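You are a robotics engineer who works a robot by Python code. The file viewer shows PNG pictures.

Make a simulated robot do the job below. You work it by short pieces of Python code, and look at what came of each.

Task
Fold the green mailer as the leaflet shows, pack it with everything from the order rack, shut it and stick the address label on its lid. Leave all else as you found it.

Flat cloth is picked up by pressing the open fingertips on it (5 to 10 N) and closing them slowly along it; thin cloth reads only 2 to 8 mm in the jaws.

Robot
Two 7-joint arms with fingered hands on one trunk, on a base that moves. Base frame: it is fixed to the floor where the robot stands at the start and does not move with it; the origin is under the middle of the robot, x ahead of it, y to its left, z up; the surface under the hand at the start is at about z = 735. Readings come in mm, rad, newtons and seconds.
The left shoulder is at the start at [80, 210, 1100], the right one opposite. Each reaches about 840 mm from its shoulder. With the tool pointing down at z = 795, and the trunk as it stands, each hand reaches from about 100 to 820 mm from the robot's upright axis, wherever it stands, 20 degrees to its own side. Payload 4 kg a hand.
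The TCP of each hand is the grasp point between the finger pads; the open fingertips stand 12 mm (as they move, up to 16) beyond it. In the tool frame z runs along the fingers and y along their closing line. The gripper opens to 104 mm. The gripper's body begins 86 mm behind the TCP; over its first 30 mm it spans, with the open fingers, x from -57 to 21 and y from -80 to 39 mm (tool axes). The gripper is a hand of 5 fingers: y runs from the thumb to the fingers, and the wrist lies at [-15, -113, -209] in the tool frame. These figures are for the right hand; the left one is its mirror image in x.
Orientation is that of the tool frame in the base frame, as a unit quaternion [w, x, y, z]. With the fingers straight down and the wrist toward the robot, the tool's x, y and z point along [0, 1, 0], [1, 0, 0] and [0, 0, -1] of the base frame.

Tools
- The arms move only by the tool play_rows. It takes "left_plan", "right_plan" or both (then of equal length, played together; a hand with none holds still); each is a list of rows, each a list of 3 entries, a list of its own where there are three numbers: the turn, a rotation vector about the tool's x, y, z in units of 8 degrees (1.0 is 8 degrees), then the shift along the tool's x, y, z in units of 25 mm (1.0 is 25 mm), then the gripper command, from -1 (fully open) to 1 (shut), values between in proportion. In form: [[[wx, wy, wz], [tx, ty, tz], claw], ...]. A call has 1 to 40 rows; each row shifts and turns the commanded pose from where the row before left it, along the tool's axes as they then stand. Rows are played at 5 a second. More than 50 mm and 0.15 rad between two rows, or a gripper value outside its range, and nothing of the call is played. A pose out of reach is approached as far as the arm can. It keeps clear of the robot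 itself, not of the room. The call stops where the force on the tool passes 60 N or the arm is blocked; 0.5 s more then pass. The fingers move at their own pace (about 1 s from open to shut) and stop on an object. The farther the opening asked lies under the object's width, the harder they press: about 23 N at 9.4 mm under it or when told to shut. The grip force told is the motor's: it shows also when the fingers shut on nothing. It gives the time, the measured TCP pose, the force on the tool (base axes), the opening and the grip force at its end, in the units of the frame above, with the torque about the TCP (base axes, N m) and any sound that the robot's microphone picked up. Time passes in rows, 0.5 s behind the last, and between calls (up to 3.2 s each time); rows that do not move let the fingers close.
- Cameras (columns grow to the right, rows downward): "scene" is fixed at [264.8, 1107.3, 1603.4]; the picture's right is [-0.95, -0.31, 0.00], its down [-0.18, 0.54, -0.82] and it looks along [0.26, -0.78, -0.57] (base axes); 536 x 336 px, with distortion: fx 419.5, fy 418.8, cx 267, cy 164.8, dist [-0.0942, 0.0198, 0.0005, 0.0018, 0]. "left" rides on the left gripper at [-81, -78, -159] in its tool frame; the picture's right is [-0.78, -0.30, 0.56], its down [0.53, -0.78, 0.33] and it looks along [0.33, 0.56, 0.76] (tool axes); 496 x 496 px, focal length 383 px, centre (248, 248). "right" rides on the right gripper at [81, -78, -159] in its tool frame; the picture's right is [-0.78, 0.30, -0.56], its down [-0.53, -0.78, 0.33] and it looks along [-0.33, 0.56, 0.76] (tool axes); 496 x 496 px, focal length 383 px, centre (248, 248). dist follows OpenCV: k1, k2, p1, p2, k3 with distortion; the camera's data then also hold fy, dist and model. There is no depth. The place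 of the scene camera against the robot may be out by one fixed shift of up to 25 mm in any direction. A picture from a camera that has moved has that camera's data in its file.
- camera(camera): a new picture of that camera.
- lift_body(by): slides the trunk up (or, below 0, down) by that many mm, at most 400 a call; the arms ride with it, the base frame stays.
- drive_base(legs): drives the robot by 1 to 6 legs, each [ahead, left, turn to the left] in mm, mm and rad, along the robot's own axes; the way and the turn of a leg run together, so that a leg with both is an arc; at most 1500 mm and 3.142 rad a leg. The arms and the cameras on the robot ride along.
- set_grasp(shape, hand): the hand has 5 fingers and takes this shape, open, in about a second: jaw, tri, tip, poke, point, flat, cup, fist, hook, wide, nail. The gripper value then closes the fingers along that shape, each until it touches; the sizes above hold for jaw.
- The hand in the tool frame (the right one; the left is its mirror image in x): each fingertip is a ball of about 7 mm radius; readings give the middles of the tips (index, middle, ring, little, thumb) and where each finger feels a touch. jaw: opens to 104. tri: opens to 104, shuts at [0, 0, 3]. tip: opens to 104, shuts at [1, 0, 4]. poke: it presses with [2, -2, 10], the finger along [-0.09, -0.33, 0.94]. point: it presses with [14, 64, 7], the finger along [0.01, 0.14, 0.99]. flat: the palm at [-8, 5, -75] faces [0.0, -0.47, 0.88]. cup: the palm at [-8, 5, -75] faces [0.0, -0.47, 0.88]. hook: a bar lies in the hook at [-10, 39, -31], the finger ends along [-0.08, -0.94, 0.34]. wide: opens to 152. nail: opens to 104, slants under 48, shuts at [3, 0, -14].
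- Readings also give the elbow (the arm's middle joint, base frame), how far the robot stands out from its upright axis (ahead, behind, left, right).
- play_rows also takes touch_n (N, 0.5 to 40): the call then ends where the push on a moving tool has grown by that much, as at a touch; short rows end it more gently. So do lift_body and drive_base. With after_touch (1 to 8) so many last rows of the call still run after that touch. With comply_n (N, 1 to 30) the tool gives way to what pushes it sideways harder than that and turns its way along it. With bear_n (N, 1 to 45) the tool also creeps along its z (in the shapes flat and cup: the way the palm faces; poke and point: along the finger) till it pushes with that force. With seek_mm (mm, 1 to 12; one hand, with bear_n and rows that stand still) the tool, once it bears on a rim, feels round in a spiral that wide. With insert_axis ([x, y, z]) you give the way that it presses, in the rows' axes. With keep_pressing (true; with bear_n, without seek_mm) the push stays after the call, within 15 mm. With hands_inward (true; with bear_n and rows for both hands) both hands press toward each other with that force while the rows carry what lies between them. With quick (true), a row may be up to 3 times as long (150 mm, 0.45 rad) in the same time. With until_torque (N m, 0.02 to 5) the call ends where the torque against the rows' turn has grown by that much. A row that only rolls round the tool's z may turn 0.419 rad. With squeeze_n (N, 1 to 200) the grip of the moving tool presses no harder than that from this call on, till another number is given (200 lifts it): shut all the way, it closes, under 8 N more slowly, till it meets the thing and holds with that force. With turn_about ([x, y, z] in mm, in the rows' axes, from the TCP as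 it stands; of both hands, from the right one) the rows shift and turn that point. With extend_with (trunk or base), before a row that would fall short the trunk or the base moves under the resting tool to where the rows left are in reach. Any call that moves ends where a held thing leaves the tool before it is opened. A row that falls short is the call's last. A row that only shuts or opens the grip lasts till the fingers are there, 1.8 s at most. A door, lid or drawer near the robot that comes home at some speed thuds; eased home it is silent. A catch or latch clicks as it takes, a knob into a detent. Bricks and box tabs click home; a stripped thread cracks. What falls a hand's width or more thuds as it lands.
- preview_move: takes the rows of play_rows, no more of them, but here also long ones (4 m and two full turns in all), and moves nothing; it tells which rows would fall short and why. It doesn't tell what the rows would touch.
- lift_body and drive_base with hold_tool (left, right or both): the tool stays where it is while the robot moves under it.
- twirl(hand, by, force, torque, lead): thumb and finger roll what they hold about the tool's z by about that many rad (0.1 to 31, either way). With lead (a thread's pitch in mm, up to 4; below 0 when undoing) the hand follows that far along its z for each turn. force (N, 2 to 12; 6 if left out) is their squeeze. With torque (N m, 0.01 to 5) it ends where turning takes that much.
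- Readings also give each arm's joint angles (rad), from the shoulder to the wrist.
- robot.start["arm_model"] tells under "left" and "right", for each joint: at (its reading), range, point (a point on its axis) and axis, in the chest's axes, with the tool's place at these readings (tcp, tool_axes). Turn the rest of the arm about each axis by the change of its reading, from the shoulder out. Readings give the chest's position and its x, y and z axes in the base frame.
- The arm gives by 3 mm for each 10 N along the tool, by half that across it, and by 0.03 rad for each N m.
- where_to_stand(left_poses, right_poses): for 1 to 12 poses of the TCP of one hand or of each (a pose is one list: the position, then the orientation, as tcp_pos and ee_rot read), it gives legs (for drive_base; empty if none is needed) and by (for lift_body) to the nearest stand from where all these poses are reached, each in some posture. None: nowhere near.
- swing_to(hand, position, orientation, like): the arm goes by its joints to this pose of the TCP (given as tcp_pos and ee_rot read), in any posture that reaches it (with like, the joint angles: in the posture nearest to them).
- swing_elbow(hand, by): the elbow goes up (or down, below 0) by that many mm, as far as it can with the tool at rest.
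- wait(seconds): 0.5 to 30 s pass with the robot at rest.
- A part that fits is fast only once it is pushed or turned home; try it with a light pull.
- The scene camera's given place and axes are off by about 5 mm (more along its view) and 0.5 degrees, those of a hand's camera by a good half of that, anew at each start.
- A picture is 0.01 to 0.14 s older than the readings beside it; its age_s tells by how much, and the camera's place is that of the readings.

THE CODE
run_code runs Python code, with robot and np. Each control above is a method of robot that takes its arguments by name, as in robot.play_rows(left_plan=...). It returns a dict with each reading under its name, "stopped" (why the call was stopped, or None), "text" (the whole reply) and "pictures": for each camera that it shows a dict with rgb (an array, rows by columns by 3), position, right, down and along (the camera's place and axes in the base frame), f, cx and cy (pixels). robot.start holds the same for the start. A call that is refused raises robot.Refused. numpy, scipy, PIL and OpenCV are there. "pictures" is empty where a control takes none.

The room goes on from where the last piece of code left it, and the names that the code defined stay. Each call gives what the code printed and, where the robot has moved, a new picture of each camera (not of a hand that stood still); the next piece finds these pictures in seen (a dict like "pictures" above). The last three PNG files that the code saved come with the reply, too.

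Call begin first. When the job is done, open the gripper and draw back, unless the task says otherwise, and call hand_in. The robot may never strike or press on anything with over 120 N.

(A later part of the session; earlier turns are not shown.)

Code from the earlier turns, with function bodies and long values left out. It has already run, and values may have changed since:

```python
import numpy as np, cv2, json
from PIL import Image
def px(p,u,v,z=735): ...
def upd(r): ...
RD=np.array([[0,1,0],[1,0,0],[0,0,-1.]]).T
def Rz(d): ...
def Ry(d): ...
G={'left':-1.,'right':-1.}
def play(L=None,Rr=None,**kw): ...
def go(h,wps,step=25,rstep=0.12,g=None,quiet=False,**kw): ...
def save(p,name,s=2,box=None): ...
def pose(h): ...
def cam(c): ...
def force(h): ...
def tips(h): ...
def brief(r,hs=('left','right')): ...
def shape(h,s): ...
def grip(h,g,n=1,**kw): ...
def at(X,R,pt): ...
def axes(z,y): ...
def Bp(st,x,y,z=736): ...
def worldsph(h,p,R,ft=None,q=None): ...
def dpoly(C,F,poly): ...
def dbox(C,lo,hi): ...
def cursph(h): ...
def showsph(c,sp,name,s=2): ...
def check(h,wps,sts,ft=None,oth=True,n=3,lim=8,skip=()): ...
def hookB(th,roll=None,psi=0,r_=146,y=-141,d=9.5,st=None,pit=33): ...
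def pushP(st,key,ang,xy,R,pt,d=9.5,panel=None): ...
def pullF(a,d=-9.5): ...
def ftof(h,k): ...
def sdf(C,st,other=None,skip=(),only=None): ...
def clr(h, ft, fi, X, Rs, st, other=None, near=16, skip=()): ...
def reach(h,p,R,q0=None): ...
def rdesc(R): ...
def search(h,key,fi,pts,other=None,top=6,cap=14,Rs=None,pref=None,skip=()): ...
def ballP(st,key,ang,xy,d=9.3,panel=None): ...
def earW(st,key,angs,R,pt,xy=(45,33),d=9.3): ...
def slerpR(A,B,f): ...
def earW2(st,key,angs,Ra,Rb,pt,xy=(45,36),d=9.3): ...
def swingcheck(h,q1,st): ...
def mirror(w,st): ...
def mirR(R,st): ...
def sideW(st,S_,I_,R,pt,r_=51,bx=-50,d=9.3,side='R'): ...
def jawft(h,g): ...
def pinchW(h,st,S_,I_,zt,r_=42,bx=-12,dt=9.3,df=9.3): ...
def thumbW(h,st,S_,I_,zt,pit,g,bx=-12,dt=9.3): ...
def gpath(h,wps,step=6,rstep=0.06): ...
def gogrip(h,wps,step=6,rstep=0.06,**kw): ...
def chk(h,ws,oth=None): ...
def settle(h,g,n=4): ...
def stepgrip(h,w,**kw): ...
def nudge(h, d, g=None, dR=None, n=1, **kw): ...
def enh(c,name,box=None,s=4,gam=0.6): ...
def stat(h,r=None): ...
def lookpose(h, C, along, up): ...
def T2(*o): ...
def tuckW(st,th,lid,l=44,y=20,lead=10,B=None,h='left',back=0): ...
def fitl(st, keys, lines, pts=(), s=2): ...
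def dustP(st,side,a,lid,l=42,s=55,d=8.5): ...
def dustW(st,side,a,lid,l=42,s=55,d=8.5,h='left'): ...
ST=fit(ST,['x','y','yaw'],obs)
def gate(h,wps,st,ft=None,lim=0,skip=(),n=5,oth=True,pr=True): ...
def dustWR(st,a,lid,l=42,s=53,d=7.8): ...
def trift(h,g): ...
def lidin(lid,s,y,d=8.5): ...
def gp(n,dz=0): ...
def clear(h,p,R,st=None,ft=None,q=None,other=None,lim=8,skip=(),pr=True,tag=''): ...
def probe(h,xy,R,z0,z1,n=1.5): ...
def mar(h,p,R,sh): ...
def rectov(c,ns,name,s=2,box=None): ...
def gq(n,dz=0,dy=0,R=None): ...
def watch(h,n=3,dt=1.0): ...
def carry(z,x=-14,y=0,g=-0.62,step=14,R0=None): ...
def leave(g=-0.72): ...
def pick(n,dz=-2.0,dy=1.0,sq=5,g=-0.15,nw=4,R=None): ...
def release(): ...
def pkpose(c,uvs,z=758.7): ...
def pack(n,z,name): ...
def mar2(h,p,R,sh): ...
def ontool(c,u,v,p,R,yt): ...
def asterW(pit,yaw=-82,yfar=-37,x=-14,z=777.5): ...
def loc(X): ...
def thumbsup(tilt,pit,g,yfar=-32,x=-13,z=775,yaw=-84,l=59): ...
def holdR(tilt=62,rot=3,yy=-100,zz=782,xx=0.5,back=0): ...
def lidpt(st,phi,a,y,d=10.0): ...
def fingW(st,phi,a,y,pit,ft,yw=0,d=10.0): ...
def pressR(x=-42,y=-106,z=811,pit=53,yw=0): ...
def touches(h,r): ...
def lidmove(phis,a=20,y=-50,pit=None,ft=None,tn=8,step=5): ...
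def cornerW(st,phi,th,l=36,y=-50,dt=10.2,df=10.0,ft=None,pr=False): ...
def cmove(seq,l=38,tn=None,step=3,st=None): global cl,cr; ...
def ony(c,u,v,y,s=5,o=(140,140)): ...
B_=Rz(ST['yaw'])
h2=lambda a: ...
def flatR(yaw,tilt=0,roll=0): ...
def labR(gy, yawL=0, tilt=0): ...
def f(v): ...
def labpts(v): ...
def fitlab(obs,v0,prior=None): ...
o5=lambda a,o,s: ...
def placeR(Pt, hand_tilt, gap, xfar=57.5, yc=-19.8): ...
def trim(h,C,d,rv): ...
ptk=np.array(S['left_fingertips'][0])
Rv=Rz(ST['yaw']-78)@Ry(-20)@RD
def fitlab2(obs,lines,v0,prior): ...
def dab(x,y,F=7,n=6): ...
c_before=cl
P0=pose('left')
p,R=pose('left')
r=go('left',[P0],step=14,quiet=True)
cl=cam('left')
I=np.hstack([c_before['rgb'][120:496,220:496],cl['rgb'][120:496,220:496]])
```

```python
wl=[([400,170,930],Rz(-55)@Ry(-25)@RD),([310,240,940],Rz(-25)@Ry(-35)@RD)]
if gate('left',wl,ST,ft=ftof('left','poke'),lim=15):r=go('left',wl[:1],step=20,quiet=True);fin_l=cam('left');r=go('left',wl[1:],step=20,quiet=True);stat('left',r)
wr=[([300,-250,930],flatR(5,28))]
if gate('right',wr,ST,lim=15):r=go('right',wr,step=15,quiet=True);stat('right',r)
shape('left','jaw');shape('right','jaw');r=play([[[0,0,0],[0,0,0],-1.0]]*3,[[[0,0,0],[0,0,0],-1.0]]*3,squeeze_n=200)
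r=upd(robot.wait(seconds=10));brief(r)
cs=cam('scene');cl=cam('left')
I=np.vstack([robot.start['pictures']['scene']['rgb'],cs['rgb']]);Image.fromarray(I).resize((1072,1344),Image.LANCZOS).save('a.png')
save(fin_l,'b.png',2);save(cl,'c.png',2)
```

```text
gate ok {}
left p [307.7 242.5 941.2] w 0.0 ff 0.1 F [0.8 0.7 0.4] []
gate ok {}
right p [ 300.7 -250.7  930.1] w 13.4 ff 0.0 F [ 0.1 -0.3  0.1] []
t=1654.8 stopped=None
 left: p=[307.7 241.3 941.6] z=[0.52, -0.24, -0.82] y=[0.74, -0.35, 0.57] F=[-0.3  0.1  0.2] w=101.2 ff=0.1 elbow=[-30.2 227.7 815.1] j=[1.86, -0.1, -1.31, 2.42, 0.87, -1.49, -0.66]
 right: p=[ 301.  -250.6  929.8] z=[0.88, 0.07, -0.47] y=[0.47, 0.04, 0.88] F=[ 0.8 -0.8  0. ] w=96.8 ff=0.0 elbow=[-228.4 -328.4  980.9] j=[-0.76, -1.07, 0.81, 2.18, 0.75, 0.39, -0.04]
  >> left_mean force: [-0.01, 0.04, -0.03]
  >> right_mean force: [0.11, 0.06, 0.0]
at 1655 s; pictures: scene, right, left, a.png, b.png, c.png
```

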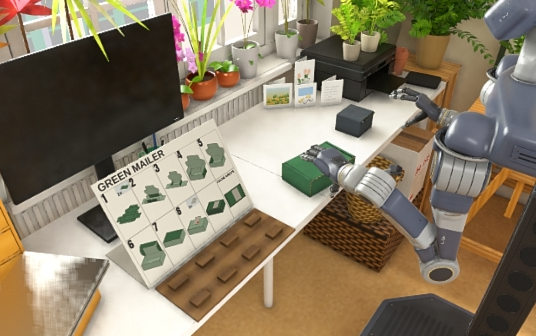

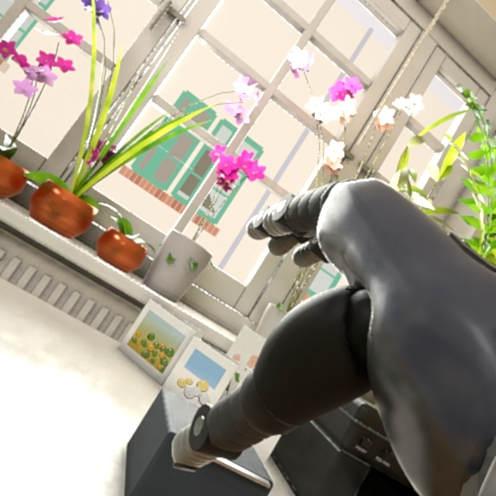

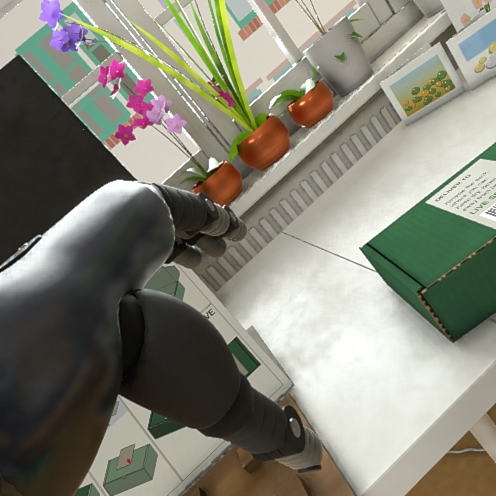

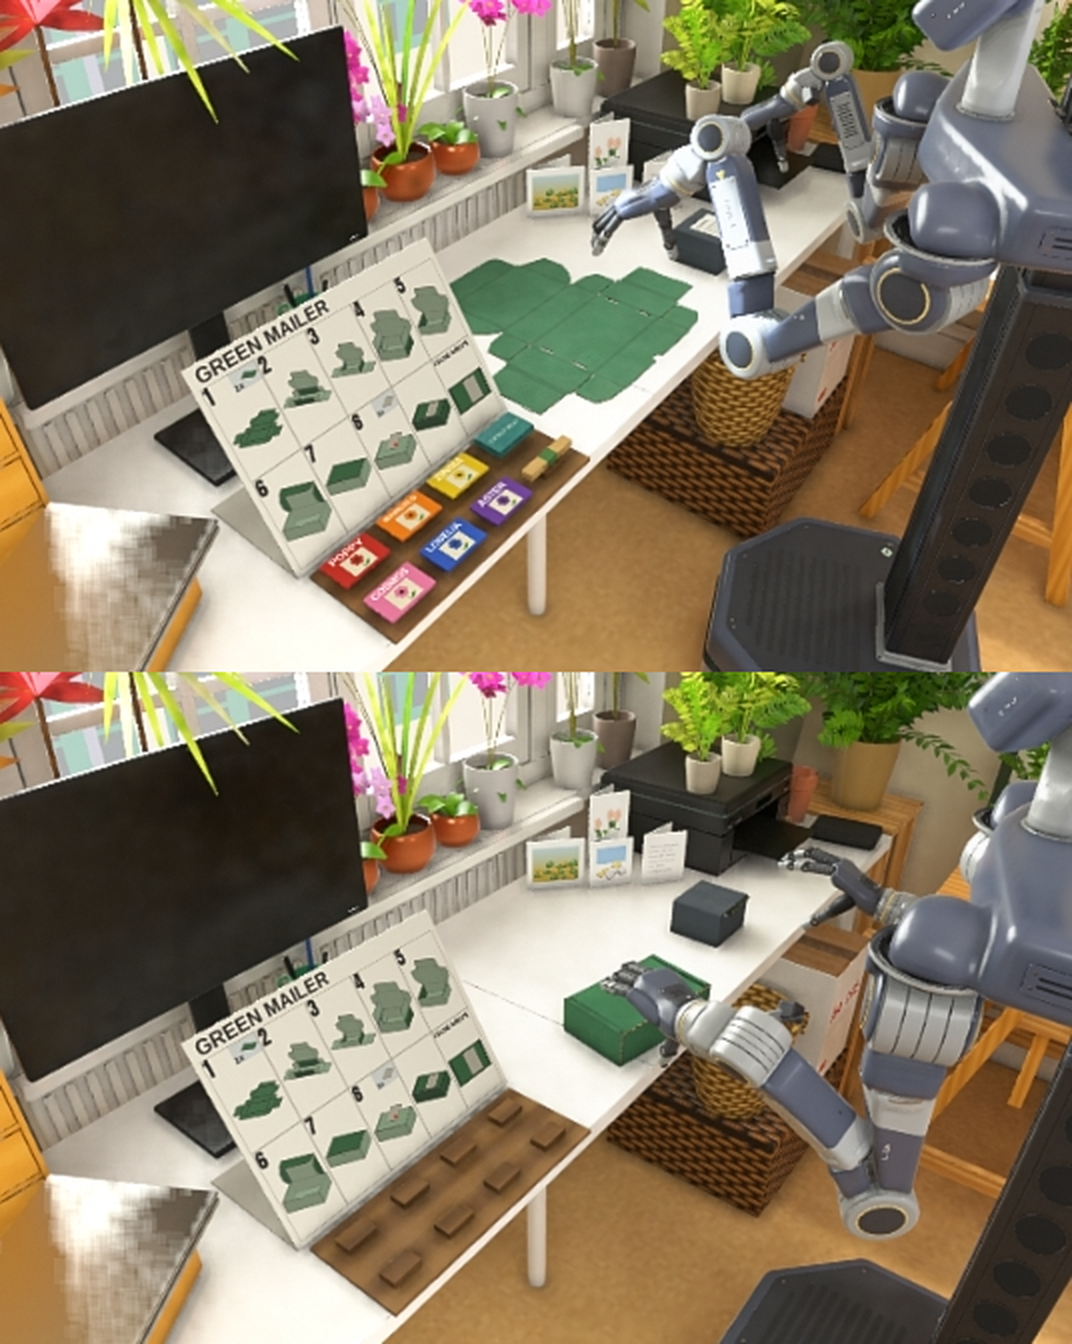

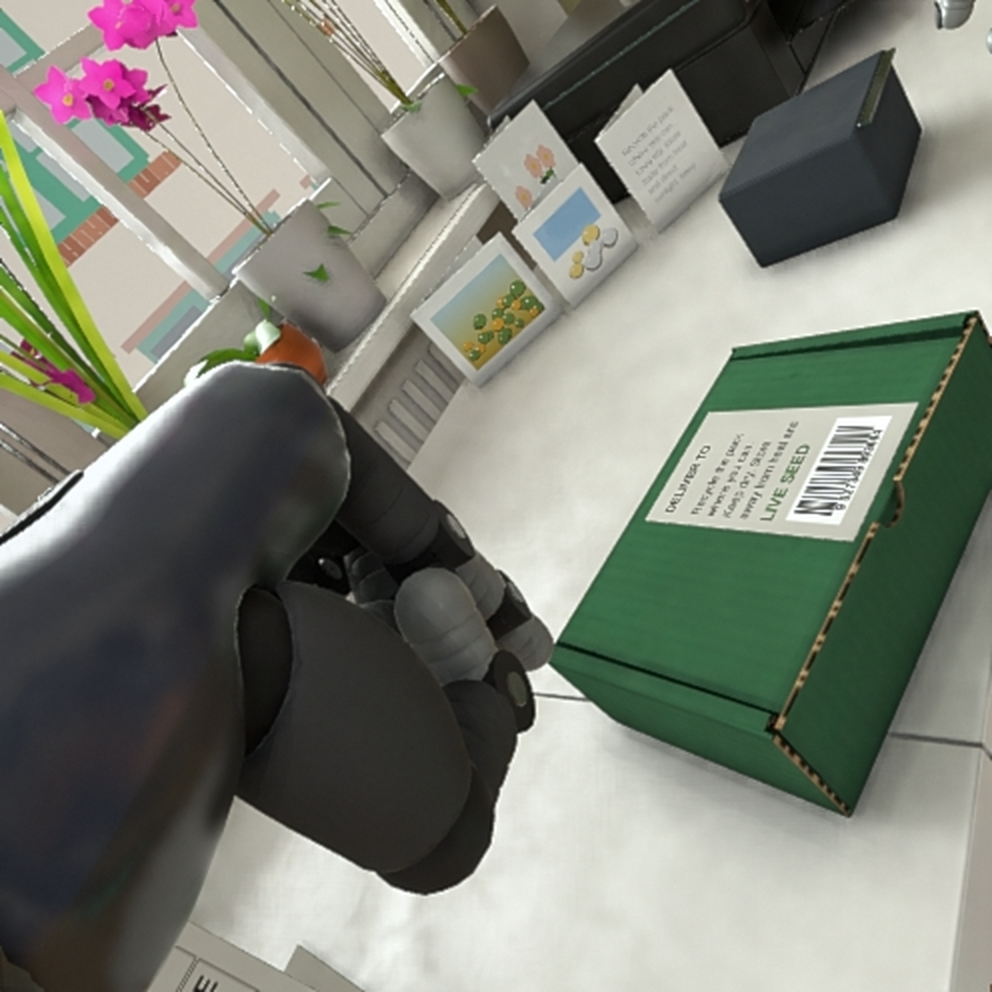

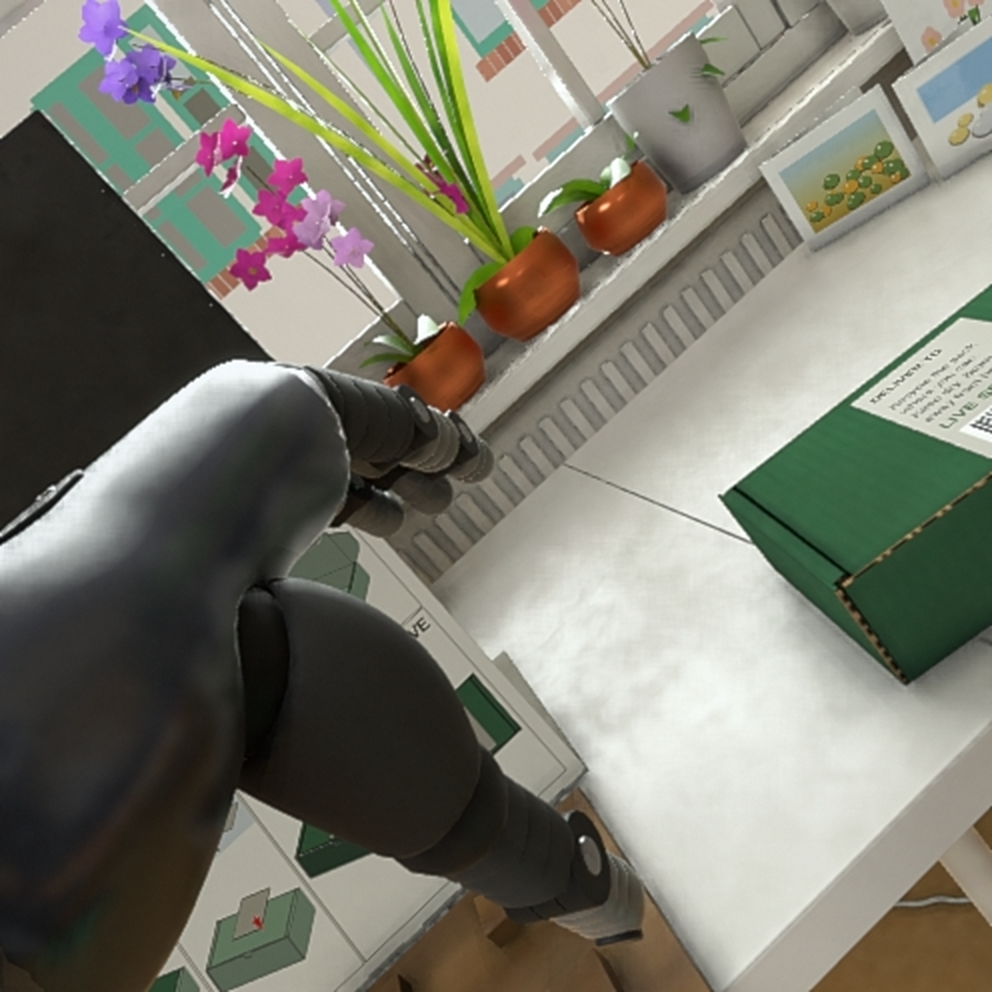

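Request:
hand_in()

```text
Handed in.
```

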